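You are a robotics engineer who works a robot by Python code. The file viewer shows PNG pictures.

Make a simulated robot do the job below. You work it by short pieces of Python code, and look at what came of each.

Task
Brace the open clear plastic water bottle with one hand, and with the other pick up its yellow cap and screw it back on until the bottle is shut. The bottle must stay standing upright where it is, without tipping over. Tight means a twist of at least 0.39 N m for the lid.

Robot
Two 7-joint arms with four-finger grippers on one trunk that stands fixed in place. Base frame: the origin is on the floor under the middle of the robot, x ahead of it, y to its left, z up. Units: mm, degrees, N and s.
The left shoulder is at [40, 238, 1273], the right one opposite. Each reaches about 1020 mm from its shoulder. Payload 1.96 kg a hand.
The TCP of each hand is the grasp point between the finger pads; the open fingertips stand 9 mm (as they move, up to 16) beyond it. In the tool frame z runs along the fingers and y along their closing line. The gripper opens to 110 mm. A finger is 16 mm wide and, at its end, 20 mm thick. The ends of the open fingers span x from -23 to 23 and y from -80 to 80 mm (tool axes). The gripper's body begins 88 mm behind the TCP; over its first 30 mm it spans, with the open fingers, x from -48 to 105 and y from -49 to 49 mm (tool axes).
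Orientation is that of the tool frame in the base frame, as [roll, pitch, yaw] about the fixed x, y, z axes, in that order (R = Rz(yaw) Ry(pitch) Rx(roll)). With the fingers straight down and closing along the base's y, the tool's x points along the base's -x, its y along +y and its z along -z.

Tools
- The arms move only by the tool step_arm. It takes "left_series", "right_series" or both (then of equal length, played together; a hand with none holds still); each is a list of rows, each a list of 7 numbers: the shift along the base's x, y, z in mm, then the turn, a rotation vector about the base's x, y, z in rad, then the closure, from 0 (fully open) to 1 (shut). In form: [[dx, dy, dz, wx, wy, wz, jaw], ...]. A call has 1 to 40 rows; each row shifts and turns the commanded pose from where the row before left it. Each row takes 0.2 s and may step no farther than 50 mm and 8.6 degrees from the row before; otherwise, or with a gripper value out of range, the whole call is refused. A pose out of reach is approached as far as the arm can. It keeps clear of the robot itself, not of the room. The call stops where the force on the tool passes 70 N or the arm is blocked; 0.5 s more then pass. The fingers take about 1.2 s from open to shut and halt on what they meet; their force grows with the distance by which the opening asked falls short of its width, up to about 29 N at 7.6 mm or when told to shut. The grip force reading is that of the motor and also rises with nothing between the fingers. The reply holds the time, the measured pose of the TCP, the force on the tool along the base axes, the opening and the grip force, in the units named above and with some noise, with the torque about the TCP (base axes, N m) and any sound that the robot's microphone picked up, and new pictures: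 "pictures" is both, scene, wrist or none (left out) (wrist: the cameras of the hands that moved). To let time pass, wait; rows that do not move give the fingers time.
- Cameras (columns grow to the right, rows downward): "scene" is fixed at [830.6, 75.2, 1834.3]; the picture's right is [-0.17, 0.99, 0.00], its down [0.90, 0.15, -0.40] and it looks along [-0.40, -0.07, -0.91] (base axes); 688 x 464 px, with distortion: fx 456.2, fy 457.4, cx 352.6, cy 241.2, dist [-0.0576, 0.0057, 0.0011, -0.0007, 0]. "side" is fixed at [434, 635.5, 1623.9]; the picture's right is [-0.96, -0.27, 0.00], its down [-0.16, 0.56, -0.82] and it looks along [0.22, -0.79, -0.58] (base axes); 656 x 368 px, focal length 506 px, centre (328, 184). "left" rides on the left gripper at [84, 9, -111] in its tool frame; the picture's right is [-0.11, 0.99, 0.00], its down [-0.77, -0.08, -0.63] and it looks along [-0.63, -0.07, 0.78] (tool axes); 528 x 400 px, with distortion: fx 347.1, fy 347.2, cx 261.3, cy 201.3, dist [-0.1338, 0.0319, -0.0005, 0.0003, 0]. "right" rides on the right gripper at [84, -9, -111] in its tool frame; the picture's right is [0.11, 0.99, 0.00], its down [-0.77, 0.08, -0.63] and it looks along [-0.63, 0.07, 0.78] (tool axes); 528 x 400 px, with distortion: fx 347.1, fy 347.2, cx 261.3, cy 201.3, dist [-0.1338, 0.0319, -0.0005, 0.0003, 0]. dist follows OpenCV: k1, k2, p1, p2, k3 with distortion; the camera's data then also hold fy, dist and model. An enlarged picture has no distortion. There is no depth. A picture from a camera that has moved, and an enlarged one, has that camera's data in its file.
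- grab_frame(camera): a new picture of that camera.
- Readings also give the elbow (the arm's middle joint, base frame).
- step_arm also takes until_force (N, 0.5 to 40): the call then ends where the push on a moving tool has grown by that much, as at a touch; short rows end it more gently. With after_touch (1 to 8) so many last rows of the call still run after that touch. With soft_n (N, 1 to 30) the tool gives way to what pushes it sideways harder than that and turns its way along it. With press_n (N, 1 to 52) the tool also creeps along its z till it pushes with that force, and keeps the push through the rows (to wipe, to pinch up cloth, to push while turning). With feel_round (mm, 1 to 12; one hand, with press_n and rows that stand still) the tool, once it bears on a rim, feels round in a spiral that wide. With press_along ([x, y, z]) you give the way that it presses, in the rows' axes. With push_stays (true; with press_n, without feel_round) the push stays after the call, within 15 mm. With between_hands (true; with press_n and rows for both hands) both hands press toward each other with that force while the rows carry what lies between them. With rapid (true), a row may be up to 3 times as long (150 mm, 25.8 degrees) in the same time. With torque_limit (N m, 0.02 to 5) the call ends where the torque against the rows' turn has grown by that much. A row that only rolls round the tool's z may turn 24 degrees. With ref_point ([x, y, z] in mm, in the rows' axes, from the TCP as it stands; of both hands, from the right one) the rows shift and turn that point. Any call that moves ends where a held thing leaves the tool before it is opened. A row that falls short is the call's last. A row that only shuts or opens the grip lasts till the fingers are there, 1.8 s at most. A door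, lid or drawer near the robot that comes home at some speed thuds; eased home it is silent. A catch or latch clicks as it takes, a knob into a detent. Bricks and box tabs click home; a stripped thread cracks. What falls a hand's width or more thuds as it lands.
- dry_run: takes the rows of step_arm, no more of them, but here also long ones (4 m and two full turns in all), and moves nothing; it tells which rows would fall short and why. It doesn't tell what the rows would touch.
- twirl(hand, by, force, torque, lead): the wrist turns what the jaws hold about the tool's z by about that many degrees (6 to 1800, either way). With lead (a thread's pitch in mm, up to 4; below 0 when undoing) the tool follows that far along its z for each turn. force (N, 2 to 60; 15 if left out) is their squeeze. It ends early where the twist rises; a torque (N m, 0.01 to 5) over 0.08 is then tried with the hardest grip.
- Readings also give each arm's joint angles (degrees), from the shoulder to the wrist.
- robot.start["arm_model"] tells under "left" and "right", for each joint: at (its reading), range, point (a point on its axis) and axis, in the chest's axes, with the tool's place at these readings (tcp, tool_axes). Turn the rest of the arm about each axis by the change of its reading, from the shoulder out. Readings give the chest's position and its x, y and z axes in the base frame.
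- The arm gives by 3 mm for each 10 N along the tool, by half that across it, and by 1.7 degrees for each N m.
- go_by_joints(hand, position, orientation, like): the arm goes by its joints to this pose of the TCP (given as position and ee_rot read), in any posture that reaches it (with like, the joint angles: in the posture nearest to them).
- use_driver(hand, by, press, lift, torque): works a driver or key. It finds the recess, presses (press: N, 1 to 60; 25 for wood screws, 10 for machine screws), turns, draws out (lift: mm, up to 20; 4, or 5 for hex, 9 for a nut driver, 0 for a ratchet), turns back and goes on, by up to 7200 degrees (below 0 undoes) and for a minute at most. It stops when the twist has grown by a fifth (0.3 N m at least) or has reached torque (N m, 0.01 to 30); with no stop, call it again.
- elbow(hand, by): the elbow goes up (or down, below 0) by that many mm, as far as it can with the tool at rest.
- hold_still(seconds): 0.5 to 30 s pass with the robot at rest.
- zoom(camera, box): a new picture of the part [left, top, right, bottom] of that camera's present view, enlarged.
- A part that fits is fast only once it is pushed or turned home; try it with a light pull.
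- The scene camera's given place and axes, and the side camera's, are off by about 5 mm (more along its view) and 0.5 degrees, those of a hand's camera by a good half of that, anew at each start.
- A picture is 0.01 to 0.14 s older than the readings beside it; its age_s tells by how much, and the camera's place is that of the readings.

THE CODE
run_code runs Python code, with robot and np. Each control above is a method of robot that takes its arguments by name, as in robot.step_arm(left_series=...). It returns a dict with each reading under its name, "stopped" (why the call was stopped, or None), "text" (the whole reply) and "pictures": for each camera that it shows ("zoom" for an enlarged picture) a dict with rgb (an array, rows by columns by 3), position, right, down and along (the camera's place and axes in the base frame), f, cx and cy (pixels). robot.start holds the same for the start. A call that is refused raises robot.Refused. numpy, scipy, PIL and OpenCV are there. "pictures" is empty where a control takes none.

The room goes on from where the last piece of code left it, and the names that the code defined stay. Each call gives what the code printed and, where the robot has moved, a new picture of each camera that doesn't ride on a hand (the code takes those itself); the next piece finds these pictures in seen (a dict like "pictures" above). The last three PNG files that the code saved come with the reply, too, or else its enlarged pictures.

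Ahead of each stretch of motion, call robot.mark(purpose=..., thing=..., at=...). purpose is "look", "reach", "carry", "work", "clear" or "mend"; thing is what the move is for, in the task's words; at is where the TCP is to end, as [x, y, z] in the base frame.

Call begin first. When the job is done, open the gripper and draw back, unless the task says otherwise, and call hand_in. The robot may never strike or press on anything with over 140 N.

Request:
begin()

```text
The code runs in /workdir/runs/start0.
time_s: 0.0
left_position: [329.1, 156.0, 1333.1]
left_ee_rot: [180.0, 0.1, -175.3]
left_ft_force: [0.2, -0.8, 0.0]
left_moment: [0.01, -0.01, 0.01]
left_gripper_width: 110.0
left_finger_force: 0.0
left_joint angles: [118.4, 37.7, -69.3, 127.3, -95.0, 130.3, -123.3]
left_elbow: [360.8, 482.5, 1459.8]
right_position: [428.4, -123.1, 1255.0]
right_ee_rot: [180.0, 0.0, -175.4]
right_ft_force: [0.2, 0.4, -0.3]
right_moment: [-0.01, 0.02, -0.01]
right_gripper_width: 110.0
right_finger_force: 0.1
right_joint angles: [103.9, 32.8, -71.4, 120.3, -115.7, 134.1, -141.5]
right_elbow: [415.2, -448.1, 1376.2]
chest position: [-0.1, 0.9, 1272.6]
chest axes: [[1.0, 0.0, 0.0], [0.0, 1.0, 0.0], [0.0, 0.0, 1.0]]
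at 0 s; pictures: scene, side
```

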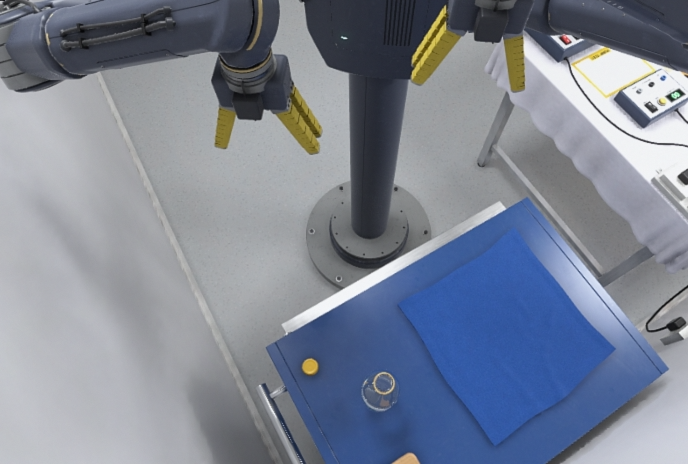

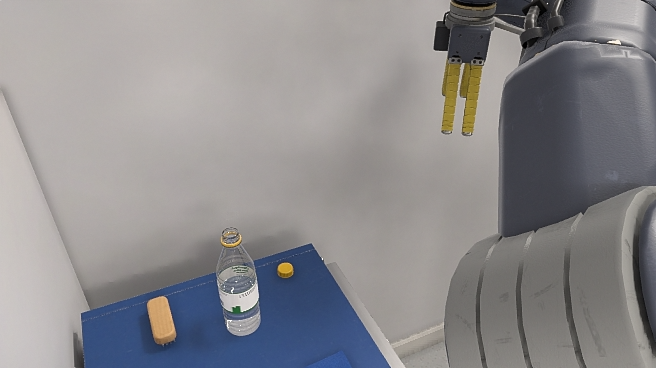

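```python
from PIL import Image
print(robot.start.keys())
print(robot.start['arm_model'])
for k,v in robot.start['pictures'].items():
    print(k,{a:b for a,b in v.items() if a!='rgb'})
Z={}
def zm(name,cam,box):
    r=robot.zoom(camera=cam,box=box)
    p=r['pictures']['zoom']; Z[name]=p
    Image.fromarray(p['rgb']).save(name+'.png')
    print(name,p['rgb'].shape,{a:b for a,b in p.items() if a!='rgb'})
    return p
zm('sc1','scene',[285,340,425,434])
zm('si1','side',[180,215,330,345])
```

```text
dict_keys(['stopped', 'text', 'time_s', 'left_position', 'left_ee_rot', 'left_ft_force', 'left_moment', 'left_gripper_width', 'left_finger_force', 'left_joint angles', 'left_elbow', 'right_position', 'right_ee_rot', 'right_ft_force', 'right_moment', 'right_gripper_width', 'right_finger_force', 'right_joint angles', 'right_elbow', 'chest position', 'chest axes', 'pictures', 'arm_model'])
{'left': {'at': [118.4, 37.66, -69.29, 127.35, -95.0, 130.32, -123.29], 'range': [[-66.0, 170.0], [-23.0, 147.0], [-147.0, 147.0], [2.0, 144.0], [-164.0, 164.0], [-164.0, 164.0], [-172.0, 172.0]], 'point': [[40.0, 161.1, 0.0], [40.0, 238.3, 0.0], [132.4, 319.4, 50.0], [359.2, 484.2, 185.9], [367.0, 380.0, 233.3], [330.5, 155.9, 288.2], [330.5, 155.9, 233.2]], 'axis': [[0.0, -1.0, 0.0], [-0.4756, 0.0, 0.8797], [-0.6964, -0.611, -0.3765], [0.635, -0.28, -0.72], [0.1565, 0.9593, -0.235], [0.6829, 0.5325, 0.5001], [0.0001, 0.0, 1.0]], 'slides': [False, False, False, False, False, False, False], 'tcp': [330.5, 155.9, 60.4], 'tool_axes': [[-0.9967, -0.0811, 0.0001], [-0.0811, 0.9967, 0.0], [-0.0001, 0.0, -1.0]]}, 'right': {'at': [103.86, 32.76, -71.4, 120.28, -115.67, 134.08, -141.53], 'range': [[-66.0, 170.0], [-23.0, 147.0], [-147.0, 147.0], [2.0, 144.0], [-164.0, 164.0], [-164.0, 164.0], [-172.0,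 172.0]], 'point': [[40.0, -161.1, 0.0], [40.0, -238.3, 0.0], [148.4, -310.1, 26.7], [415.3, -451.4, 103.4], [440.4, -347.9, 146.3], [429.2, -123.4, 209.8], [429.2, -123.4, 154.8]], 'axis': [[0.0, -1.0, 0.0], [0.2395, 0.0, -0.9709], [0.8165, -0.5411, 0.2014], [-0.3946, -0.2682, 0.8789], [-0.0477, 0.9611, 0.2719], [-0.592, 0.6324, -0.4997], [-0.0004, 0.0004, -1.0]], 'slides': [False, False, False, False, False, False, False], 'tcp': [429.1, -123.3, -18.1], 'tool_axes': [[-0.9967, -0.0809, 0.0004], [-0.0809, 0.9967, 0.0004], [-0.0004, 0.0004, -1.0]]}}
scene {'position': array([ 830.6,   75.2, 1834.3]), 'right': array([-0.1658,  0.9862,  0.    ]), 'down': array([ 0.9019,  0.1516, -0.4045]), 'along': array([-0.3989, -0.067 , -0.9146]), 'f': 456.2, 'cx': 352.6, 'cy': 241.2, 'fy': 457.4, 'dist': array([-0.0576,  0.0057,  0.0011, -0.0007,  0.    ]), 'model': 'radial', 'age_s': 0.042}
right {'position': array([ 346.5, -136.9, 1366.9]), 'right': array([-1.854e-01,  9.826e-01,  3.000e-04]), 'down': array([0.764 , 0.144 , 0.6289]), 'along': array([ 0.618 ,  0.1168, -0.7775]), 'f': 347.1, 'cx': 261.3, 'cy': 201.3, 'fy': 347.2, 'dist': array([-0.1338,  0.0319, -0.0005,  0.0003,  0.    ]), 'model': 'radial', 'age_s': 0.053}
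left {'position': array([ 248. ,  157.8, 1445.6]), 'right': array([ 2.650e-02,  9.997e-01, -7.000e-04]), 'down': array([ 0.7769, -0.0201,  0.6294]), 'along': array([ 0.6291, -0.0173, -0.7771]), 'f': 347.1, 'cx': 261.3, 'cy': 201.3, 'fy': 347.2, 'dist': array([-0.1338,  0.0319, -0.0005,  0.0003,  0.    ]), 'model': 'radial', 'age_s': 0.052}
side {'position': array([ 434. ,  635.5, 1623.9]), 'right': array([-0.963 , -0.2695,  0.    ]), 'down': array([-0.1555,  0.5556, -0.8168]), 'along': array([ 0.2201, -0.7866, -0.5769]), 'f': 505.5, 'cx': 328.0, 'cy': 184.0, 'age_s': 0.038}
sc1 (459, 688, 3) {'position': array([ 830.6,   75.2, 1834.3]), 'right': array([-0.1658,  0.9862,  0.    ]), 'down': array([ 0.9019,  0.1516, -0.4045]), 'along': array([-0.3989, -0.067 , -0.9146]), 'f': 2189.4, 'cx': 331.9, 'cy': -474.0, 'age_s': 0.042}
si1 (368, 656, 3) {'position': array([ 434. ,  635.5, 1623.9]), 'right': array([-0.963 , -0.2695,  0.    ]), 'down': array([-0.1555,  0.5556, -0.8168]), 'along': array([ 0.2201, -0.7866, -0.5769]), 'f': 1431.1, 'cx': 534.6, 'cy': -87.8, 'age_s': 0.038}
at 0 s; pictures: sc1.png, si1.png
```

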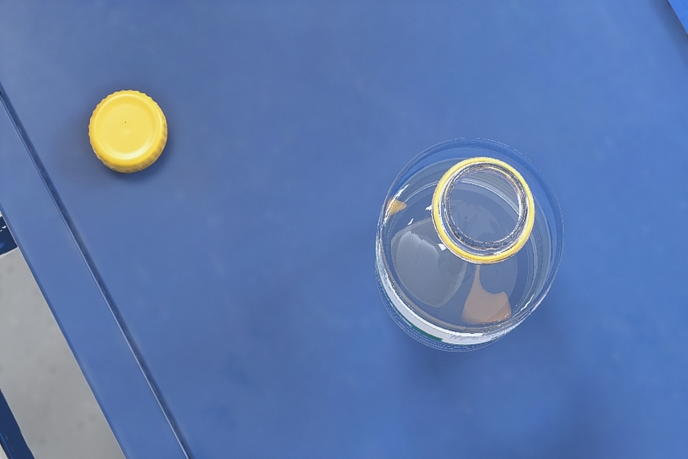

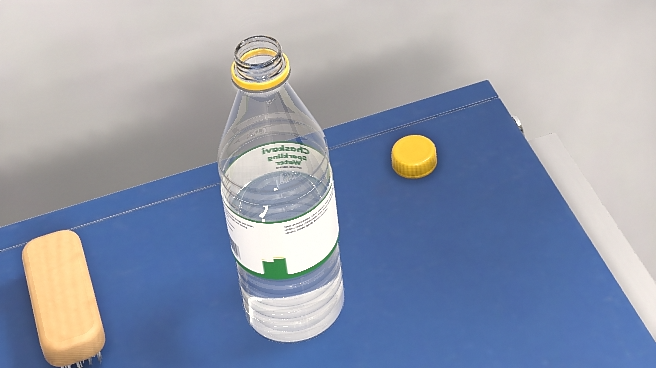

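```python
zm('sc2','scene',[350,362,410,418])
zm('si2','side',[200,220,265,260])
zm('si3','side',[260,250,315,290])
```

```text
sc2 (459, 688, 3) {'position': array([ 830.6,   75.2, 1834.3]), 'right': array([-0.1658,  0.9862,  0.    ]), 'down': array([ 0.9019,  0.1516, -0.4045]), 'along': array([-0.3989, -0.067 , -0.9146]), 'f': 3671.6, 'cx': 120.9, 'cy': -972.7, 'age_s': 0.042}
si2 (368, 656, 3) {'position': array([ 434. ,  635.5, 1623.9]), 'right': array([-0.963 , -0.2695,  0.    ]), 'down': array([-0.1555,  0.5556, -0.8168]), 'along': array([ 0.2201, -0.7866, -0.5769]), 'f': 4650.9, 'cx': 1206.6, 'cy': -331.2, 'age_s': 0.038}
si3 (368, 656, 3) {'position': array([ 434. ,  635.5, 1623.9]), 'right': array([-0.963 , -0.2695,  0.    ]), 'down': array([-0.1555,  0.5556, -0.8168]), 'along': array([ 0.2201, -0.7866, -0.5769]), 'f': 4650.9, 'cx': 700.6, 'cy': -607.2, 'age_s': 0.038}
at 0 s; pictures: sc2.png, si2.png, si3.png
```

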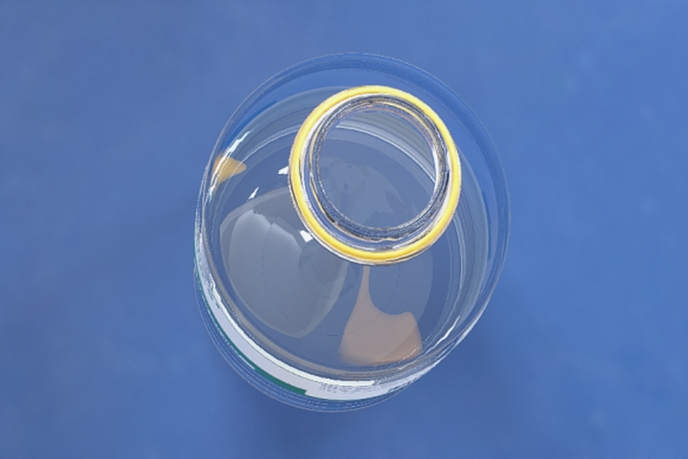

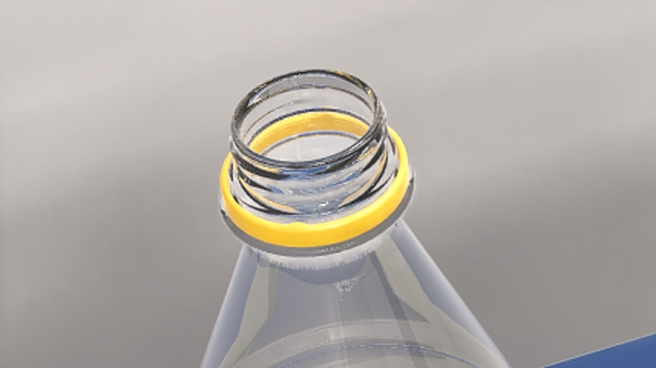

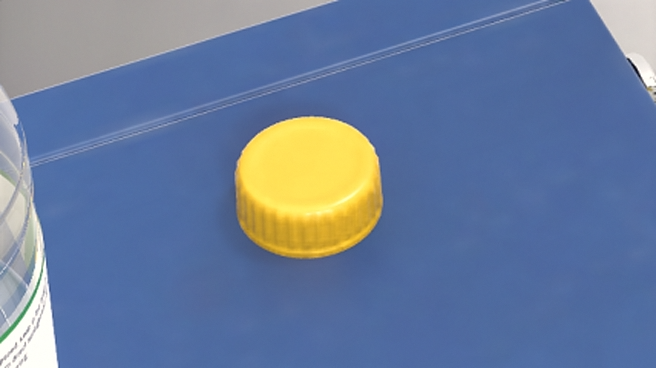

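```python
for c in ['left','right']:
    p=robot.grab_frame(camera=c)['pictures'][c]; Z[c+'0']=p
    Image.fromarray(p['rgb']).save(c+'0.png')
```

```text
at 0 s; pictures: left0.png, right0.png
```

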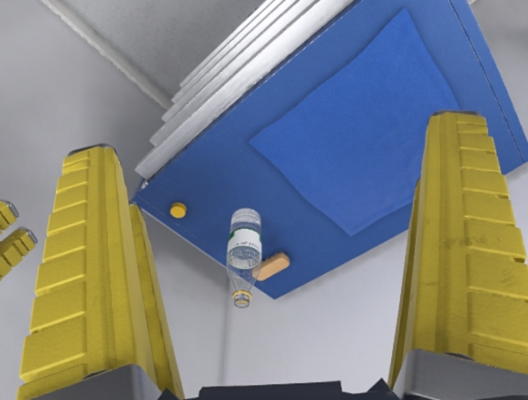

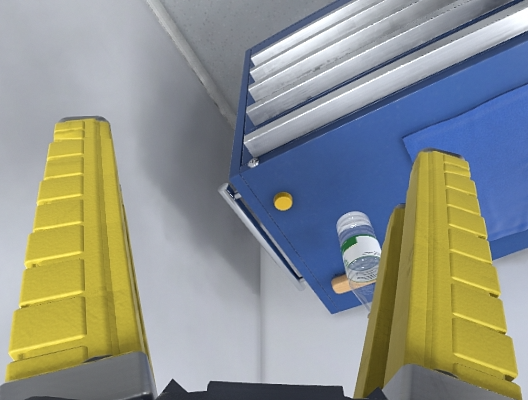

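```python
zm('l1','left',[150,190,300,320])
zm('r1','right',[255,175,385,275])
zm('sc3','scene',[280,345,340,390])
```

```text
l1 (399, 528, 3) {'position': array([ 248. ,  157.8, 1445.6]), 'right': array([ 2.650e-02,  9.997e-01, -7.000e-04]), 'down': array([ 0.7769, -0.0201,  0.6294]), 'along': array([ 0.6291, -0.0173, -0.7771]), 'f': 1035.0, 'cx': 376.3, 'cy': 34.1, 'age_s': 0.052}
r1 (399, 528, 3) {'position': array([ 346.5, -136.9, 1366.9]), 'right': array([-1.854e-01,  9.826e-01,  3.000e-04]), 'down': array([0.764 , 0.144 , 0.6289]), 'along': array([ 0.618 ,  0.1168, -0.7775]), 'f': 1356.8, 'cx': 28.8, 'cy': 104.3, 'age_s': 0.053}
sc3 (459, 688, 3) {'position': array([ 830.6,   75.2, 1834.3]), 'right': array([-0.1658,  0.9862,  0.    ]), 'down': array([ 0.9019,  0.1516, -0.4045]), 'along': array([-0.3989, -0.067 , -0.9146]), 'f': 4594.7, 'cx': 775.1, 'cy': -1045.2, 'age_s': 0.042}
at 0 s; pictures: l1.png, r1.png, sc3.png
```

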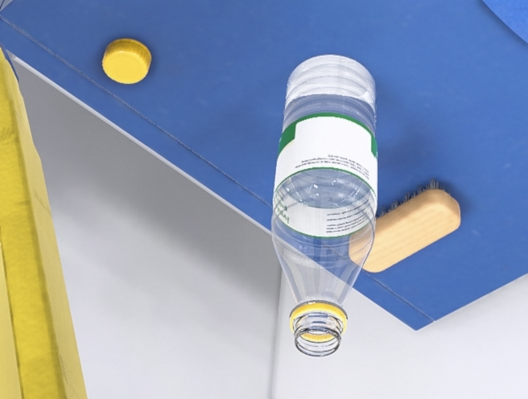

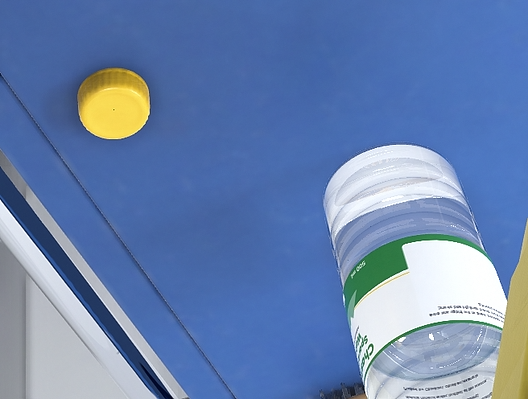

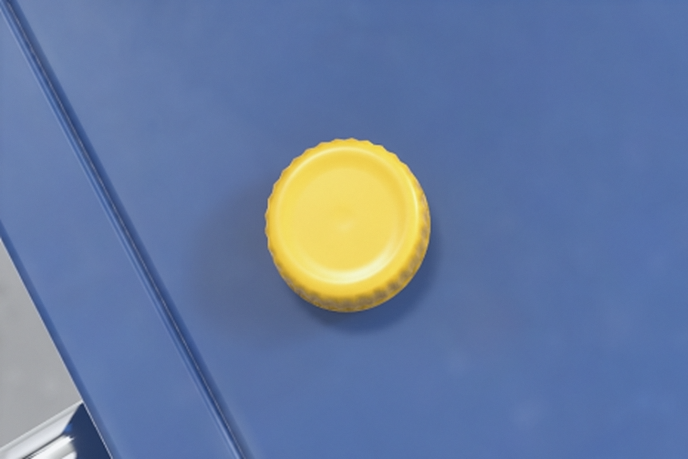

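```python
import cv2
from scipy.spatial.transform import Rotation as Rot
def axes(p):
    R=np.array([p['right'],p['down'],p['along']],float)
    U,S,Vt=np.linalg.svd(R); return U@Vt
def ray(p,u,v):
    if 'dist' in p:
        K=np.array([[p['f'],0,p['cx']],[0,p.get('fy',p['f']),p['cy']],[0,0,1]])
        x,y=cv2.undistortPoints(np.array([[[u,v]]],float),K,np.array(p['dist'],float))[0,0]
    else: x,y=(u-p['cx'])/p['f'],(v-p['cy'])/p['f']
    d=axes(p).T@np.array([x,y,1.]); return np.array(p['position'],float),d/np.linalg.norm(d)
def proj(p,X):
    X=np.atleast_2d(np.array(X,float)); c=(X-p['position'])@axes(p).T
    if 'dist' in p:
        K=np.array([[p['f'],0,p['cx']],[0,p.get('fy',p['f']),p['cy']],[0,0,1]])
        return cv2.projectPoints(c,np.zeros(3),np.zeros(3),K,np.array(p['dist'],float))[0][:,0]
    return np.c_[p['cx']+p['f']*c[:,0]/c[:,2],p['cy']+p['f']*c[:,1]/c[:,2]]
def tri(obs):
    A=np.zeros((3,3));b=np.zeros(3);rs=[]
    for n,u,v in obs:
        o,d=ray(Z[n],u,v);M=np.eye(3)-np.outer(d,d);A+=M;b+=M@o;rs.append((o,M))
    X=np.linalg.solve(A,b)
    print(X.round(1),[(obs[i][0],(M@(o-X)).round(1)) for i,(o,M) in enumerate(rs)])
    return X
def onz(n,u,v,z):
    o,d=ray(Z[n],u,v); return o+d*(z-o[2])/d[2]
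cap=tri([('sc3',345,216),('si3',308,164),('l1',126,68),('r1',114,109)])
tri([('sc3',345,216),('si3',308,164)]);tri([('l1',126,68),('r1',114,109)])
mouth=tri([('sc2',380,164),('si2',307,117),('l1',317.5,339)])
tri([('sc2',380,164),('si2',307,117)])
for n,w in [('sc3',164),('si3',146),('r1',72)]:
    p=Z[n];print(n,w/p['f']*((cap-p['position'])@p['along']))
for n,w in [('sc2',133),('si2',152),('l1',47),('si2',190),('sc2',172)]:
    p=Z[n];print(n,w/p['f']*((mouth-p['position'])@p['along']))
```

```text
[707.5 -30.4 911.2] [('sc3', array([ 0.9, -0.3, -0.1])), ('si3', array([ 1. , -3. ,  3.2])), ('l1', array([-0.1,  4.2, -1.6])), ('r1', array([-1.8, -0.9, -1.6]))]
[708.3 -30.6 916.8] [('sc3', array([ 0.8,  0.5, -0.2])), ('si3', array([-0.8, -0.5,  0.2]))]
[713.6 -29.1 900.9] [('l1', array([0.7, 0.1, 0.6])), ('r1', array([-0.7, -0.1, -0.6]))]
[ 737.7  109.5 1111.5] [('sc2', array([ 1.5,  0.1, -0.2])), ('si2', array([ 0.3, -2.9,  3.2])), ('l1', array([-1.8,  2.7, -3. ]))]
[ 738.6  108.6 1115.7] [('sc2', array([ 1.2,  0.8, -0.1])), ('si2', array([-1.2, -0.8,  0.1]))]
sc3 32.1402238315792
si3 31.240057216552703
r1 31.298796816628982
sc2 25.205751283248123
si2 25.368448669875402
l1 25.818985301633862
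si2 31.71056083734425
sc2 32.59691143397501
at 0 s; pictures: none, as the robot has not moved
```

```python
Z['scene0']=robot.start['pictures']['scene'];Z['side0']=robot.start['pictures']['side']
print('corner');c1=tri([('scene0',266.5,347),('side0',311.5,243.5),('right0',231,178)])
tri([('side0',81,313),('l1',416,330)])
for uv in [(267,347),(527,197),(668,370),(400,305),(511,229),(615,349),(495,445),(410,455)]:
    print(uv,onz('scene0',*uv,896).round())
print('wall R',[onz('scene0',*uv,0).round() for uv in [(106,80),(185,255),(280,462)]])
print('wall back',[onz('scene0',*uv,0).round() for uv in [(560,462),(640,395),(685,335)]])
print('brush',tri([('si1',63,295),('l1',407,235)]))
# overlay bottle model
def overlay(n,circs,name):
    im=Z[n]['rgb'].copy()
    for (c,r) in circs:
        t=np.linspace(0,2*np.pi,60);P=np.c_[c[0]+r*np.cos(t),c[1]+r*np.sin(t),np.full(60,c[2])]
        cv2.polylines(im,[(proj(Z[n],P)*16).astype(np.int32)],True,(255,0,0),1,cv2.LINE_AA,4)
    Image.fromarray(im).save(name)
cs=[((738,109,z),32) for z in (900,950,1000,1030)]+[((738,109,1113),12.7)]+[((708,-30,z),15.7) for z in (897,911)]
overlay('si1',cs,'o1.png');overlay('l1',cs,'o2.png')
import inspect
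print([m for m in dir(robot) if not m.startswith('_')])
```

```text
corner
[ 682.7 -126.9  900.1] [('scene0', array([ 1.5, -0.6, -0.1])), ('side0', array([ 1.4, -1.5,  2.1])), ('right0', array([-2.9,  2.1, -2. ]))]
[1024.9  169.9  905.5] [('side0', array([ 2.1, -1.8,  2.9])), ('l1', array([-2.1,  1.8, -2.9]))]
(267, 347) [ 683. -127.  896.]
(527, 197) [240. 396. 896.]
(668, 370) [598. 695. 896.]
(400, 305) [550. 130. 896.]
(511, 229) [331. 360. 896.]
(615, 349) [572. 585. 896.]
(495, 445) [794. 344. 896.]
(410, 455) [836. 186. 896.]
wall R [array([ -681., -1519.,     0.]), array([ 216., -771.,    0.]), array([ 944., -175.,    0.])]
wall back [array([781., 846.,   0.]), array([ 492., 1164.,    0.]), array([ 220., 1376.,    0.])]
[860.1 163.  935.5] [('si1', array([ 1.7, -1.4,  2. ])), ('l1', array([-1.7,  1.4, -2. ]))]
brush [860.13938143 163.03772446 935.52879002]
['Refused', 'start']
at 0 s; pictures: o1.png, o2.png
```

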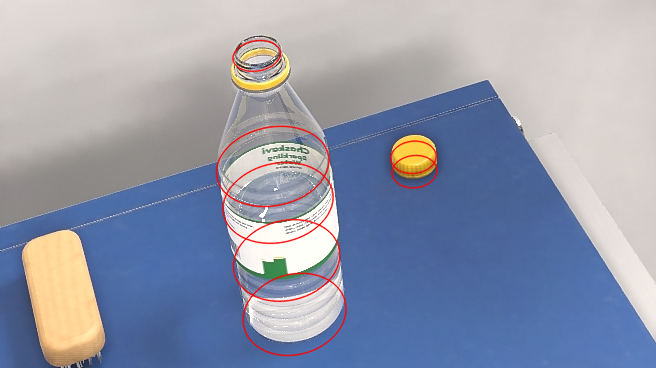

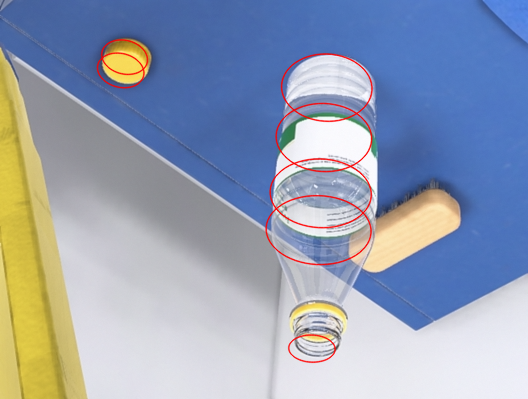

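```python
S=dict(robot.start)
def Rof(e): return Rot.from_euler('xyz',e,degrees=True)
def pose(h,s=None):
    s=s or S; return np.array(s[h+'_position'],float),Rof(s[h+'_ee_rot'])
def Rdown(yaw): return Rof([180,0,180+yaw])
def Rside(a,pitch):
    a,pt=np.radians([a,pitch]); z=np.array([np.cos(a)*np.cos(pt),np.sin(a)*np.cos(pt),-np.sin(pt)])
    y=np.array([np.sin(a),-np.cos(a),0]); x=np.cross(y,z)
    return Rot.from_matrix(np.c_[x,y,z])
def longrows(h,wps,jaw=0):
    p,R=pose(h);rows=[]
    for q,Q in wps:
        q=np.array(q,float);rows.append([*(q-p),*(Q*R.inv()).as_rotvec(),jaw]);p,R=q,Q
    return [[float(x) for x in r] for r in rows]
print(Rside(20,15).as_matrix())
print('A right',robot.dry_run(right_series=longrows('right',[((708,-30,1000),Rdown(20)),((708,-30,912),Rdown(20)),((708,-30,1150),Rdown(20)),((738,109,1150),Rdown(20)),((738,109,1115),Rdown(20))]))['text'])
r=robot.dry_run(left_series=longrows('left',[((690,-30,1150),Rdown(0)),((708,-30,912),Rdown(0)),((708,-30,1150),Rdown(0)),((738,109,1150),Rdown(0)),((738,109,1115),Rdown(0))]));print('B left',r)
print('B right',robot.dry_run(right_series=longrows('right',[((600,60,1030),Rside(20,15)),((738,109,985),Rside(20,15))]))['text'])
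```

```text
[[ 2.43210347e-01  3.42020143e-01  9.07673371e-01]
 [ 8.85213269e-02 -9.39692621e-01  3.30366090e-01]
 [ 9.65925826e-01 -2.77555756e-17 -2.58819045e-01]]
A right right hand would fall short: row 3, 4, 5 (row 3: joint 7 at its end (1 is at the shoulder); short by 151.0 mm and 0.0 degrees; another posture of the arm reaches the last pose)
B left {'stopped': None, 'text': 'every row is in reach', 'every row is in reach': '', 'pictures': {}}
B right right hand would fall short: row 1, 2 (row 1: joint 5 at its end (1 is at the shoulder); short by 101.0 mm and 50.0 degrees; another posture of the arm reaches the last pose)
at 0 s; pictures: scene, side
```

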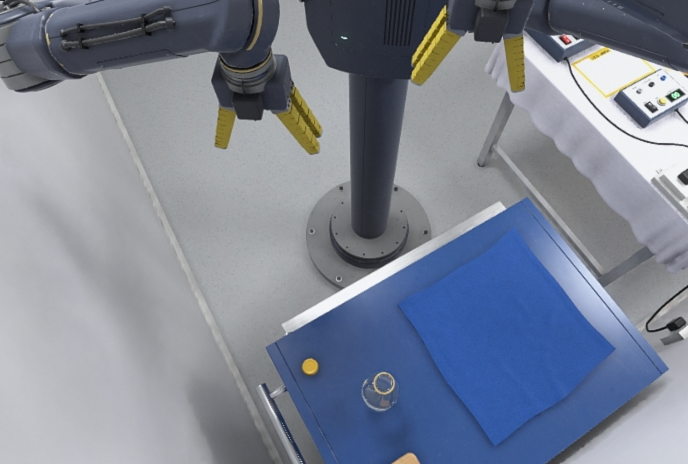

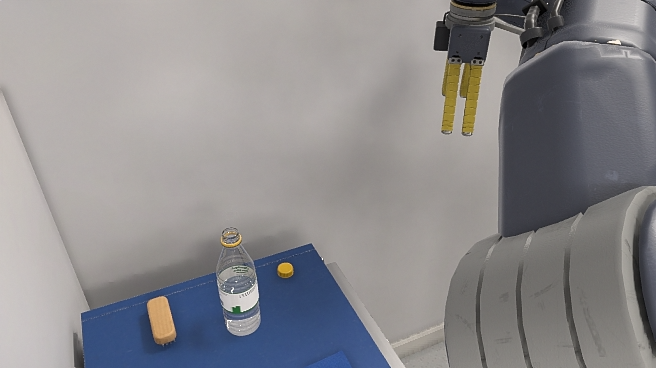

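```python
AM=robot.start['arm_model'];CH=np.array(robot.start['chest position'],float)
def fk(h,q):
    m=AM[h];R=np.eye(3);t=np.zeros(3);pts=[];axs=[]
    for i in range(7):
        a=np.array(m['axis'][i]);a=a/np.linalg.norm(a);p=np.array(m['point'][i])
        pts.append(R@p+t+CH);axs.append(R@a)
        Ri=Rot.from_rotvec(a*np.radians(q[i]-m['at'][i])).as_matrix()
        t=t+R@(p-Ri@p);R=R@Ri
    T=np.array(m['tool_axes']).T
    return R@np.array(m['tcp'])+t+CH,Rot.from_matrix(R@T),np.array(pts),np.array(axs)
def ik(h,q,p,R,it=60,null=0.0):
    q=np.array(q,float);rg=np.array(AM[h]['range'])
    for _ in range(it):
        x,Q,pts,axs=fk(h,q)
        e=np.r_[(np.array(p)-x)/300,(R*Q.inv()).as_rotvec()]
        if np.linalg.norm(e)<1e-5: break
        J=np.vstack([np.cross(axs,x-pts).T/300,axs.T])
        dq=J.T@np.linalg.solve(J@J.T+1e-4*np.eye(6),e)
        q=np.clip(q+np.degrees(np.clip(dq,-.2,.2)),rg[:,0],rg[:,1])
    x,Q,pts,axs=fk(h,q)
    return q,np.linalg.norm(np.array(p)-x),np.degrees((R*Q.inv()).magnitude()),pts
def walld(p): return (p[0]-944)*-.633+(p[1]+175)*.774
def Rg(yaw,tilt=0,az=0):
    # fingers down with yaw, then tipped toward azimuth az by tilt
    a=np.radians(az);return Rot.from_rotvec(np.array([np.sin(a),-np.cos(a),0])*np.radians(tilt))*Rdown(yaw)
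def sim(h,keys,n=10,every=5):
    q=np.array(S[h+'_joint angles']);keys=np.array(keys,float)
    for k in range(len(keys)-1):
        for i in range(1,n+1):
            v=keys[k]+(keys[k+1]-keys[k])*i/n
            q,ep,er,pts=ik(h,q,v[:3],Rg(*v[3:]))
            if i%every==0: print(v.round(),q.round(),round(ep,1),round(er,1),'elb',pts[3].round(),'wall',round(walld(pts[3])))
print((Rg(-160,75,20)*Rside(20,15).inv()).magnitude())
print('A right');sim('right',[(428,-123,1255,4.6,0,0),(708,-30,1000,-10,0,0),(708,-30,912,-10,0,0),(708,-30,1135,-10,0,0),(738,109,1135,-10,0,0),(738,109,1110,-10,0,0)],every=10)
print('B right');sim('right',[(428,-123,1255,4.6,0,20),(600,60,1030,-160,75,20),(738,109,985,-160,75,20)],every=2)
print('B left');sim('left',[(329,156,1333,4.6,0,0),(690,-30,1100,90,0,0),(708,-30,912,90,0,0),(708,-30,1140,180,0,0),(738,109,1140,180,0,0),(738,109,1110,180,0,0)],every=5)
```

```text
2.8222196984388834e-16
A right
[ 708.  -30. 1000.  -10.    0.    0.] [  84.   11.  -85.   65. -133.  110. -152.] 0.0 0.0 elb [ 479. -288. 1228.] wall 207
[708. -30. 912. -10.   0.   0.] [  77.   10.  -85.   61. -135.  104. -151.] 0.0 0.0 elb [ 470. -278. 1173.] wall 220
[ 708.  -30. 1135.  -10.    0.    0.] [  96.   10.  -86.   63. -128.  120. -158.] 0.0 0.0 elb [ 479. -284. 1318.] wall 210
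[ 738.  109. 1135.  -10.    0.    0.] [  97.  -17.  -88.   22. -128.  119. -171.] 0.0 0.0 elb [ 451.  -79. 1324.] wall 386
[ 738.  109. 1110.  -10.    0.    0.] [  95.  -15.  -88.   25. -128.  116. -168.] 0.0 0.0 elb [ 456.  -88. 1309.] wall 376
B right
[ 462.  -86. 1210.  -28.   15.   20.] [  94.   29.  -66.  127. -136.  134. -105.] 0.0 0.0 elb [ 438. -429. 1311.] wall 124
[ 497.  -50. 1165.  -61.   30.   20.] [  82.   26.  -64.  132. -162.  136.  -74.] 0.0 0.0 elb [ 450. -403. 1232.] wall 137
[ 531.  -13. 1120.  -94.   45.   20.] [  97.   26.  -96.  134. -164.  101.   -5.] 0.5 0.1 elb [ 449. -405. 1316.] wall 136
[ 566.   23. 1075. -127.   60.   20.] [ 129.  -10. -147.  132. -164.   77.  107.] 55.5 19.9 elb [ 394. -139. 1521.] wall 376
[ 600.   60. 1030. -160.   75.   20.] [ 123.  -23. -147.  124. -164.   92.  157.] 55.6 33.2 elb [ 392.  -48. 1465.] wall 448
[ 628.   70. 1021. -160.   75.   20.] [ 120.  -23. -147.  118. -164.   87.  155.] 55.3 32.0 elb [ 399.  -48. 1451.] wall 443
[ 655.   80. 1012. -160.   75.   20.] [ 118.  -23. -147.  113. -164.   83.  153.] 62.6 30.9 elb [ 407.  -48. 1435.] wall 439
[ 683.   89. 1003. -160.   75.   20.] [ 115.  -23. -147.  107. -164.   78.  152.] 74.1 30.0 elb [ 414.  -48. 1418.] wall 434
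[ 710.   99.  994. -160.   75.   20.] [ 112.  -23. -147.  100. -164.   74.  150.] 87.0 29.2 elb [ 421.  -48. 1399.] wall 430
[ 738.  109.  985. -160.   75.   20.] [ 109.  -22. -147.   94. -164.   69.  147.] 86.7 29.0 elb [ 432.  -56. 1377.] wall 416
B left
[ 510.   63. 1216.   47.    0.    0.] [ 105.   25.  -83.  106. -116.  122.  -91.] 0.0 0.0 elb [ 440.  395. 1382.] wall 760
[ 690.  -30. 1100.   90.    0.    0.] [  93.    5.  -87.   63. -127.  116.  -70.] 0.0 0.0 elb [ 483.  245. 1300.] wall 617
[ 699.  -30. 1006.   90.    0.    0.] [  85.    4.  -88.   61. -130.  109.  -68.] 0.0 0.0 elb [ 482.  239. 1239.] wall 612
[708. -30. 912.  90.   0.   0.] [  78.    2.  -88.   54. -132.  101.  -69.] 0.0 0.0 elb [ 474.  220. 1181.] wall 603
[ 708.  -30. 1026.  135.    0.    0.] [  85.    3.  -82.   58. -137.  115.  -29.] 0.0 0.0 elb [ 482.  230. 1236.] wall 606
[ 708.  -30. 1140.  180.    0.    0.] [  92.    2.  -77.   56. -142.  128.    8.] 0.0 0.0 elb [ 483.  222. 1297.] wall 599
[ 723.   40. 1140.  180.    0.    0.] [  92.    9.  -77.   59. -141.  128.    4.] 0.0 0.0 elb [ 481.  276. 1297.] wall 641
[ 738.  109. 1140.  180.    0.    0.] [  92.   15.  -78.   60. -140.  128.   -1.] 0.0 0.0 elb [ 475.  322. 1298.] wall 681
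[ 738.  109. 1125.  180.    0.    0.] [  91.   15.  -78.   60. -140.  127.   -0.] 0.0 0.0 elb [ 475.  323. 1288.] wall 682
[ 738.  109. 1110.  180.    0.    0.] [  90.   15.  -77.   61. -141.  126.    1.] 0.0 0.0 elb [ 475.  324. 1277.] wall 683
at 0 s; pictures: none, as the robot has not moved
```

```python
q=np.array([95,-15,-88,25,-128,116,-168.])
for a in [2,10,15,20,25,30]:
    q[3]=a;pts=fk('right',q)[2];print(a,np.linalg.norm(pts[5]-pts[1]).round(1),end='; ')
print()
def keyw(keys,n=6):
    keys=np.array(keys,float);w=[]
    for k in range(len(keys)-1):
        nn=n[k] if hasattr(n,'__len__') else n
        for i in range(1,nn+1):
            v=keys[k]+(keys[k+1]-keys[k])*i/nn;w.append((v[:3],Rg(*v[3:])))
    return w
for ex in [0,5,10,15]:
    X,Y=738+ex*.9,109+ex*.45
    k=[(428,-123,1255,4.6,0,0),(708,-30,1000,-25,0,0),(708,-30,912,-25,0,0),(708,-30,1135,-25,0,0),(X,Y,1140,-25,0,0),(X,Y,1110,-25,0,0),(X,Y,1110,-330,0,0)]
    print(ex,robot.dry_run(right_series=longrows('right',keyw(k,[1,1,1,1,1,10])))['text'])
for a,t in [(-45,75),(-60,75),(-75,75),(-60,85)]:
    k=[(329,156,1333,4.6,0,a),(738-100*np.cos(np.radians(a)),109-100*np.sin(np.radians(a)),1010,180+a,t,a),(738,109,985,180+a,t,a)]
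    print(a,t);sim('left',k,every=5)
    print(robot.dry_run(left_series=longrows('left',keyw(k,[8,1])))['text'])
```

```text
2 787.1; 10 788.9; 15 788.1; 20 785.8; 25 782.0; 30 776.8; 
0 every row is in reach
5 right hand would fall short: row 4 (row 4: joint 2 at its end (1 is at the shoulder); short by 5.0 mm and 0.0 degrees; another posture of the arm reaches the last pose)
10 right hand would fall short: row 4, 5, 6, 7, 8, 9, 11, 12, 13, 14, 15 (row 4: the arm is stretched; short by 13.0 mm and 0.0 degrees; no clear posture reaches the last pose from here; it does with the tool turned by [8.0, -13.0, 0.0] degrees about the base axes)
15 right hand would fall short: row 4, 5, 6, 7, 8, 9, 10, 11, 12, 13, 14, 15 (row 4: the arm is stretched; short by 19.0 mm and 0.0 degrees; no clear posture reaches the last pose from here; it does with the tool turned by [29.0, -8.0, 0.0] degrees about the base axes)
-45 75
[ 498.  168. 1172.   70.   38.  -45.] [  79.   54.  -61.  136. -129.   93.  -58.] 0.0 0.0 elb [ 321.  581. 1236.] wall 980
[ 667.  180. 1010.  135.   75.  -45.] [  31.   44.  -36.  108. -125.   35.  -19.] 0.0 0.0 elb [ 236.  531. 1001.] wall 995
[703. 144. 998. 135.  75. -45.] [  35.   38.  -39.  101. -127.   35.  -20.] 0.0 0.0 elb [269. 493. 990.] wall 944
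[738. 109. 985. 135.  75. -45.] [  38.   32.  -42.   94. -127.   34.  -23.] 0.0 0.0 elb [300. 454. 985.] wall 894
every row is in reach
-60 75
[ 508.  176. 1172.   62.   38.  -60.] [  77.   56.  -59.  128. -116.   87.  -72.] 0.0 0.0 elb [ 308.  590. 1229.] wall 995
[ 688.  196. 1010.  120.   75.  -60.] [ 38.  44. -38.  93. -86.  46. -64.] 0.0 0.0 elb [ 267.  530. 1026.] wall 974
[713. 152. 998. 120.  75. -60.] [ 41.  38. -41.  89. -89.  44. -62.] 0.0 0.0 elb [ 296.  496. 1017.] wall 929
[738. 109. 985. 120.  75. -60.] [ 44.  33. -44.  84. -91.  43. -62.] 0.0 0.0 elb [ 323.  458. 1010.] wall 883
every row is in reach
-75 75
[ 521.  181. 1172.   55.   38.  -75.] [  77.   55.  -59.  120. -105.   88.  -87.] 0.0 0.0 elb [ 312.  587. 1228.] wall 989
[ 712.  206. 1010.  105.   75.  -75.] [ 49.  40. -45.  73. -73.  69. -93.] 0.0 0.0 elb [ 322.  506. 1058.] wall 921
[725. 157. 998. 105.  75. -75.] [ 50.  35. -46.  72. -75.  65. -91.] 0.0 0.0 elb [ 340.  476. 1047.] wall 886
[738. 109. 985. 105.  75. -75.] [ 50.  30. -48.  70. -77.  62. -90.] 0.0 0.0 elb [ 358.  443. 1039.] wall 849
every row is in reach
-60 85
[ 508.  176. 1172.   62.   42.  -60.] [  73.   58.  -56.  130. -115.   82.  -71.] 0.0 0.0 elb [ 293.  599. 1215.] wall 1012
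[ 688.  196. 1010.  120.   85.  -60.] [ 32.  39. -31.  90. -75.  46. -79.] 0.0 0.0 elb [252. 507. 990.] wall 966
[713. 152. 998. 120.  85. -60.] [ 35.  34. -34.  86. -77.  44. -78.] 0.0 0.0 elb [280. 473. 982.] wall 922
[738. 109. 985. 120.  85. -60.] [ 38.  29. -36.  80. -79.  43. -79.] 0.0 0.0 elb [306. 435. 977.] wall 876
every row is in reach
at 0 s; pictures: scene, side
```

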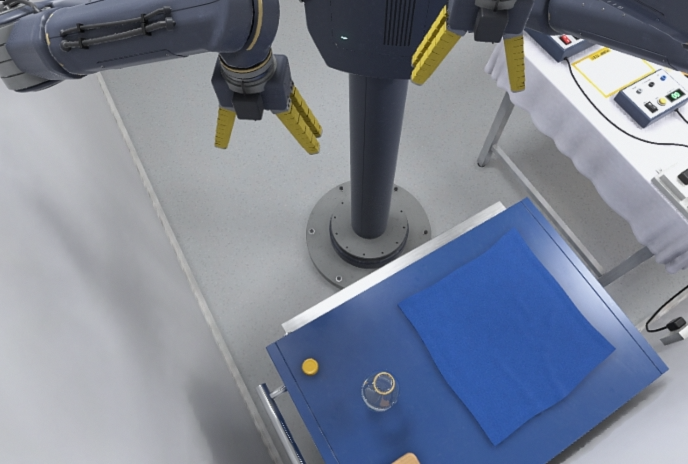

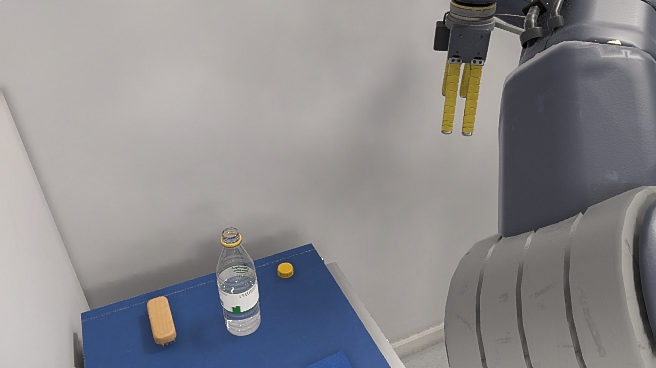

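```python
for a,t,yw in [(30,75,-150),(45,75,-135),(55,75,-125),(65,75,-115),(55,65,-125),(45,60,-135),(55,85,-125),(45,65,45)]:
    k=[(428,-123,1255,4.6,0,a),(738-110*np.cos(np.radians(a)),109-110*np.sin(np.radians(a)),1020,yw,t,a),(738,109,990,yw,t,a)]
    print(a,t,yw);sim('right',k,every=5)
    print(robot.dry_run(right_series=longrows('right',keyw(k,[12,2])))['text'])
```

```text
30 75 -150
[ 535.  -34. 1138.  -73.   38.   30.] [  74.   28.  -63.  130. -164.  120.  -59.] 0.0 0.0 elb [ 434. -419. 1178.] wall 134
[ 643.   54. 1020. -150.   75.   30.] [ 122.  -23. -147.  122. -164.   86.  163.] 90.9 44.1 elb [ 395.  -48. 1459.] wall 446
[ 690.   82. 1005. -150.   75.   30.] [ 117.  -23. -147.  111. -164.   76.  159.] 103.8 41.4 elb [ 410.  -48. 1429.] wall 437
[ 738.  109.  990. -150.   75.   30.] [ 110.  -20. -147.   98. -164.   67.  154.] 96.5 40.5 elb [ 432.  -66. 1389.] wall 408
right hand would fall short: row 9, 10, 11, 12, 13, 14 (row 9: joint 5 at its end (1 is at the shoulder); short by 30.0 mm and 14.0 degrees; another posture of the arm reaches the last pose)
45 75 -135
[ 544.  -46. 1138.  -65.   38.   45.] [  66.   29.  -51.  127. -156.  116.  -72.] 0.0 0.0 elb [ 413. -432. 1131.] wall 137
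[ 660.   31. 1020. -135.   75.   45.] [  33.   17.  -39.  109. -163.   54.   -8.] 0.0 0.0 elb [ 293. -350.  926.] wall 277
[ 699.   70. 1005. -135.   75.   45.] [  36.   12.  -40.   99. -162.   49.   -9.] 0.0 0.0 elb [ 315. -308.  932.] wall 295
[ 738.  109.  990. -135.   75.   45.] [  39.    7.  -42.   88. -160.   43.  -11.] 0.0 0.0 elb [ 338. -267.  945.] wall 313
right hand would fall short: row 11, 12 (row 11: joint 5 at its end (1 is at the shoulder); short by 30.0 mm and 14.0 degrees; another posture of the arm reaches the last pose)
55 75 -125
[ 551.  -52. 1138.  -60.   38.   55.] [  65.   31.  -48.  123. -147.  110.  -78.] 0.0 0.0 elb [ 404. -444. 1125.] wall 134
[ 675.   19. 1020. -125.   75.   55.] [  28.    4.  -17.  102. -148.   72.  -50.] 0.0 0.0 elb [ 274. -262.  896.] wall 357
[ 706.   64. 1005. -125.   75.   55.] [  31.   -0.  -18.   93. -149.   67.  -52.] 0.0 0.0 elb [ 292. -224.  908.] wall 375
[ 738.  109.  990. -125.   75.   55.] [  34.   -5.  -19.   83. -148.   62.  -55.] 0.0 0.0 elb [ 311. -186.  925.] wall 392
every row is in reach
65 75 -115
[ 560.  -57. 1138.  -55.   38.   65.] [  65.   32.  -47.  118. -138.  106.  -85.] 0.0 0.0 elb [ 400. -451. 1126.] wall 131
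[ 692.    9. 1020. -115.   75.   65.] [  33.    8.  -17.   93. -133.   75.  -62.] 0.0 0.0 elb [ 307. -289.  922.] wall 314
[ 715.   59. 1005. -115.   75.   65.] [  36.    3.  -19.   86. -135.   71.  -64.] 0.0 0.0 elb [ 322. -249.  931.] wall 337
[ 738.  109.  990. -115.   75.   65.] [  38.   -2.  -20.   76. -135.   67.  -67.] 0.0 0.0 elb [ 337. -207.  945.] wall 359
every row is in reach
55 65 -125
[ 551.  -52. 1138.  -60.   32.   55.] [  69.   30.  -52.  121. -146.  114.  -78.] 0.0 0.0 elb [ 415. -438. 1147.] wall 131
[ 675.   19. 1020. -125.   65.   55.] [  33.    8.  -22.  103. -156.   81.  -43.] 0.0 0.0 elb [ 306. -283.  920.] wall 320
[ 706.   64. 1005. -125.   65.   55.] [  35.    2.  -23.   94. -157.   77.  -45.] 0.0 0.0 elb [ 322. -242.  930.] wall 342
[ 738.  109.  990. -125.   65.   55.] [  38.   -3.  -24.   83. -157.   71.  -47.] 0.0 0.0 elb [ 337. -200.  945.] wall 364
every row is in reach
45 60 -135
[ 544.  -46. 1138.  -65.   30.   45.] [  71.   28.  -55.  123. -152.  120.  -73.] 0.0 0.0 elb [ 428. -423. 1162.] wall 135
[ 660.   31. 1020. -135.   60.   45.] [  45.   21.  -49.  109. -164.   71.   -2.] 1.7 0.5 elb [ 354. -375.  991.] wall 219
[ 699.   70. 1005. -135.   60.   45.] [  48.   16.  -51.   99. -163.   66.   -2.] 0.0 0.0 elb [ 374. -333.  997.] wall 238
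[ 738.  109.  990. -135.   60.   45.] [  50.   10.  -52.   87. -162.   60.   -5.] 0.0 0.0 elb [ 389. -286. 1004.] wall 265
every row is in reach
55 85 -125
[ 551.  -52. 1138.  -60.   42.   55.] [  61.   31.  -45.  125. -148.  106.  -77.] 0.0 0.0 elb [ 392. -448. 1103.] wall 138
[ 675.   19. 1020. -125.   85.   55.] [  24.    2.  -13.  100. -137.   63.  -59.] 0.0 0.0 elb [ 248. -243.  881.] wall 388
[ 706.   64. 1005. -125.   85.   55.] [  27.   -3.  -14.   91. -136.   58.  -62.] 0.0 0.0 elb [ 269. -208.  894.] wall 402
[ 738.  109.  990. -125.   85.   55.] [  31.   -7.  -15.   80. -134.   53.  -67.] 0.0 0.0 elb [ 291. -173.  912.] wall 415
every row is in reach
45 65 45
[ 544.  -46. 1138.   25.   32.   45.] [  82.   34.  -70.  124. -139.   99. -148.] 0.0 0.0 elb [ 421. -461. 1231.] wall 110
[ 660.   31. 1020.   45.   65.   45.] [  54.   29.  -65.  109. -164.   54. -159.] 3.4 1.2 elb [ 374. -422. 1046.] wall 170
[ 699.   70. 1005.   45.   65.   45.] [  54.   21.  -64.   99. -163.   51. -164.] 0.0 0.0 elb [ 389. -372. 1034.] wall 199
[738. 109. 990.  45.  65.  45.] [  55.   15.  -65.   88. -160.   46. -166.] 0.0 0.0 elb [ 406. -324. 1037.] wall 226
every row is in reach
at 0 s; pictures: scene, side
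```

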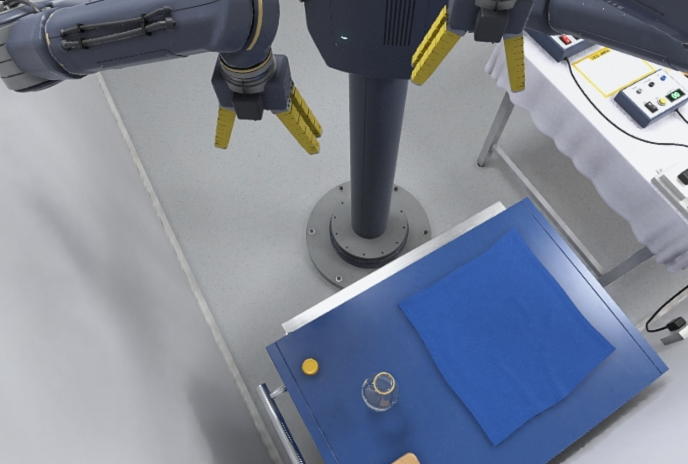

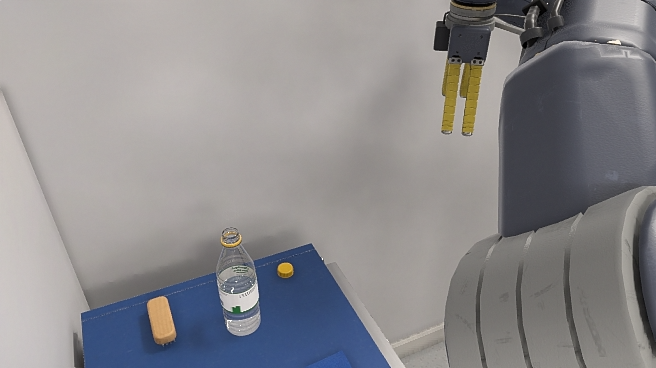

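```python
zm('a1','scene',[0,0,340,200]);zm('a2','side',[380,0,656,155]);zm('a3','scene',[390,0,688,150])
```

```text
a1 (459, 688, 3) {'position': array([ 830.6,   75.2, 1834.3]), 'right': array([-0.1658,  0.9862,  0.    ]), 'down': array([ 0.9019,  0.1516, -0.4045]), 'along': array([-0.3989, -0.067 , -0.9146]), 'f': 875.4, 'cx': 712.1, 'cy': 486.8, 'age_s': 0.042}
a2 (368, 656, 3) {'position': array([ 434. ,  635.5, 1623.9]), 'right': array([-0.963 , -0.2695,  0.    ]), 'down': array([-0.1555,  0.5556, -0.8168]), 'along': array([ 0.2201, -0.7866, -0.5769]), 'f': 1200.2, 'cx': -122.7, 'cy': 436.9, 'age_s': 0.038}
a3 (459, 688, 3) {'position': array([ 830.6,   75.2, 1834.3]), 'right': array([-0.1658,  0.9862,  0.    ]), 'down': array([ 0.9019,  0.1516, -0.4045]), 'along': array([-0.3989, -0.067 , -0.9146]), 'f': 993.9, 'cx': -81.9, 'cy': 552.6, 'age_s': 0.042}
at 0 s; pictures: a1.png, a2.png, a3.png
```

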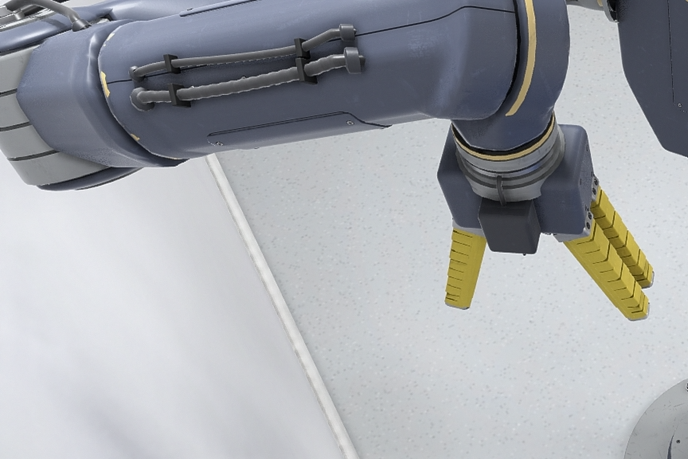

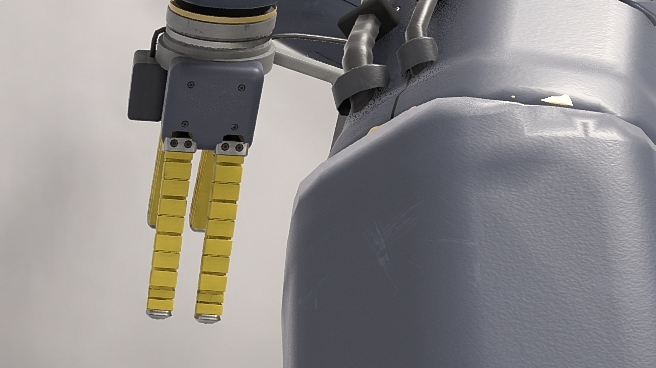

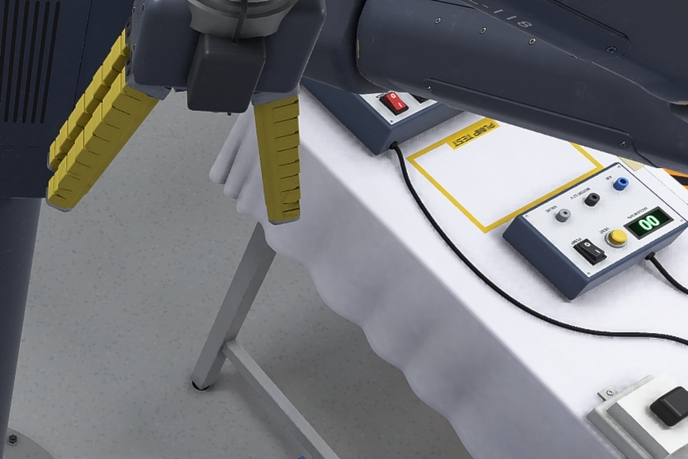

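```python
from math import comb
def bez(keys,n,ease=0.25):
    keys=np.array(keys,float);m=len(keys)-1
    t=(np.arange(n)+.5)/n;v=np.minimum(1,np.minimum(t,1-t)/ease) if ease else np.ones(n)
    s=np.cumsum(v)/v.sum()
    return np.array([sum(comb(m,i)*u**i*(1-u)**(m-i)*keys[i] for i in range(m+1)) for u in s])
def torows(h,V,start=None):
    p,R=start or pose(h);rows=[]
    for v in V:
        Q=Rg(*v[3:6]);rows.append([float(x) for x in (*(v[:3]-p),*(Q*R.inv()).as_rotvec(),min(1,max(0,v[6])))]);p,R=v[:3],Q
    a=np.array(rows);print(h,'max step',np.linalg.norm(a[:,:3],axis=1).max().round(1),np.degrees(np.linalg.norm(a[:,3:6],axis=1).max()).round(1))
    return rows
LOG=[]
def upd(r,show=True):
    S.update({k:v for k,v in r.items()});LOG.append(r)
    if show: print(r['text'])
    return r
V1=bez([(329.1,156,1333.1,4.7,0,0,0),(520,150,1300,35,0,0,.1),(680,-30,1260,70,0,0,.45),(705,-35,1130,90,0,0,.45),(709,-29,975,110,0,0,.45)],20)
q=np.array(S['left_joint angles'])
for v in V1:
    R=Rg(*v[3:6]);w=80-55*v[6]
    P=v[:3]+R.apply([[23,w,12],[-23,w,12],[23,-w,12],[-23,-w,12],[105,30,-100],[105,-30,-100],[-48,49,-88],[-48,-49,-88]])
    dB=min(np.hypot(max(0,np.hypot(x-738,y-109)-32),max(0,z-1115)) for x,y,z in P)
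    dR=min(np.linalg.norm(np.maximum(0,np.abs(p-[428,-123,1380])-[48,80,135])) for p in P)
    q,_,_,pts=ik('left',q,v[:3],R)
    print(v.round(1),'bottle',round(dB),'rhand',round(dR),pts[3].round())
rows1=torows('left',V1)
print(robot.dry_run(left_series=rows1)['text'])
k=[(329,156,1333,4.7,0,0),(680,-20,1200,70,0,0),(709,-29,915,110,0,0),(709,-29,1160,200,0,0),(738,109,1140,325,0,0),(738,109,1115,325,0,0),(738,109,1112,20,0,0)]
print(robot.dry_run(left_series=longrows('left',keyw(k,[3,3,3,4,1,10])))['text'])
```

```text
[ 334.2  155.8 1332.2    5.5    0.     0.     0. ] bottle 399 rhand 122 [ 360.  484. 1458.]
[ 349.3  154.6 1329.5    8.     0.     0.     0. ] bottle 382 rhand 122 [ 361.  484. 1456.]
[ 374.2  151.1 1324.9   12.1    0.     0.     0. ] bottle 355 rhand 113 [ 365.  481. 1452.]
[4.0800e+02 1.4320e+02 1.3181e+03 1.7900e+01 0.0000e+00 0.0000e+00
 1.0000e-01] bottle 318 rhand 106 [ 374.  472. 1448.]
[4.4950e+02 1.2910e+02 1.3085e+03 2.5300e+01 0.0000e+00 0.0000e+00
 1.0000e-01] bottle 275 rhand 95 [ 388.  456. 1443.]
[4.9250e+02 1.0980e+02 1.2962e+03 3.3600e+01 0.0000e+00 0.0000e+00
 1.0000e-01] bottle 233 rhand 70 [ 405.  432. 1436.]
[5.3200e+02 8.8400e+01 1.2819e+03 4.1800e+01 0.0000e+00 0.0000e+00
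 2.0000e-01] bottle 197 rhand 39 [ 422.  405. 1427.]
[5.6760e+02 6.6400e+01 1.2653e+03 4.9700e+01 0.0000e+00 0.0000e+00
 2.0000e-01] bottle 167 rhand 48 [ 437.  376. 1416.]
[5.9900e+02 4.5100e+01 1.2461e+03 5.7300e+01 0.0000e+00 0.0000e+00
 3.0000e-01] bottle 141 rhand 44 [ 450.  348. 1402.]
[6.2610e+02 2.5400e+01 1.2243e+03 6.4700e+01 0.0000e+00 0.0000e+00
 3.0000e-01] bottle 119 rhand 78 [ 461.  321. 1387.]
[6.4900e+02 8.3000e+00 1.1996e+03 7.1700e+01 0.0000e+00 0.0000e+00
 4.0000e-01] bottle 100 rhand 112 [ 469.  297. 1369.]
[ 6.677e+02 -5.900e+00  1.172e+03  7.830e+01  0.000e+00  0.000e+00
  4.000e-01] bottle 85 rhand 141 [ 476.  276. 1349.]
[ 6.8230e+02 -1.6700e+01  1.1417e+03  8.4700e+01  0.0000e+00  0.0000e+00
  4.0000e-01] bottle 78 rhand 167 [ 480.  259. 1327.]
[ 6.9330e+02 -2.4200e+01  1.1086e+03  9.0700e+01  0.0000e+00  0.0000e+00
  4.0000e-01] bottle 78 rhand 187 [ 483.  247. 1303.]
[ 7.0090e+02 -2.8500e+01  1.0731e+03  9.6400e+01  0.0000e+00  0.0000e+00
  4.0000e-01] bottle 70 rhand 199 [ 484.  239. 1278.]
[ 7.0530e+02 -3.0100e+01  1.0391e+03  1.0140e+02  0.0000e+00  0.0000e+00
  4.0000e-01] bottle 52 rhand 214 [ 483.  234. 1254.]
[ 7.0750e+02 -3.0100e+01  1.0116e+03  1.0520e+02  0.0000e+00  0.0000e+00
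  4.0000e-01] bottle 48 rhand 230 [ 482.  231. 1235.]
[ 7.085e+02 -2.960e+01  9.914e+02  1.079e+02  0.000e+00  0.000e+00
  4.000e-01] bottle 46 rhand 242 [ 481.  229. 1221.]
[ 7.089e+02 -2.920e+01  9.791e+02  1.095e+02  0.000e+00  0.000e+00
  4.000e-01] bottle 45 rhand 250 [ 479.  229. 1213.]
[ 7.09e+02 -2.90e+01  9.75e+02  1.10e+02  0.00e+00  0.00e+00  4.00e-01] bottle 44 rhand 253 [ 479.  228. 1210.]
left max step 48.8 8.3
every row is in reach
every row is in reach
at 0 s; pictures: scene, side
```

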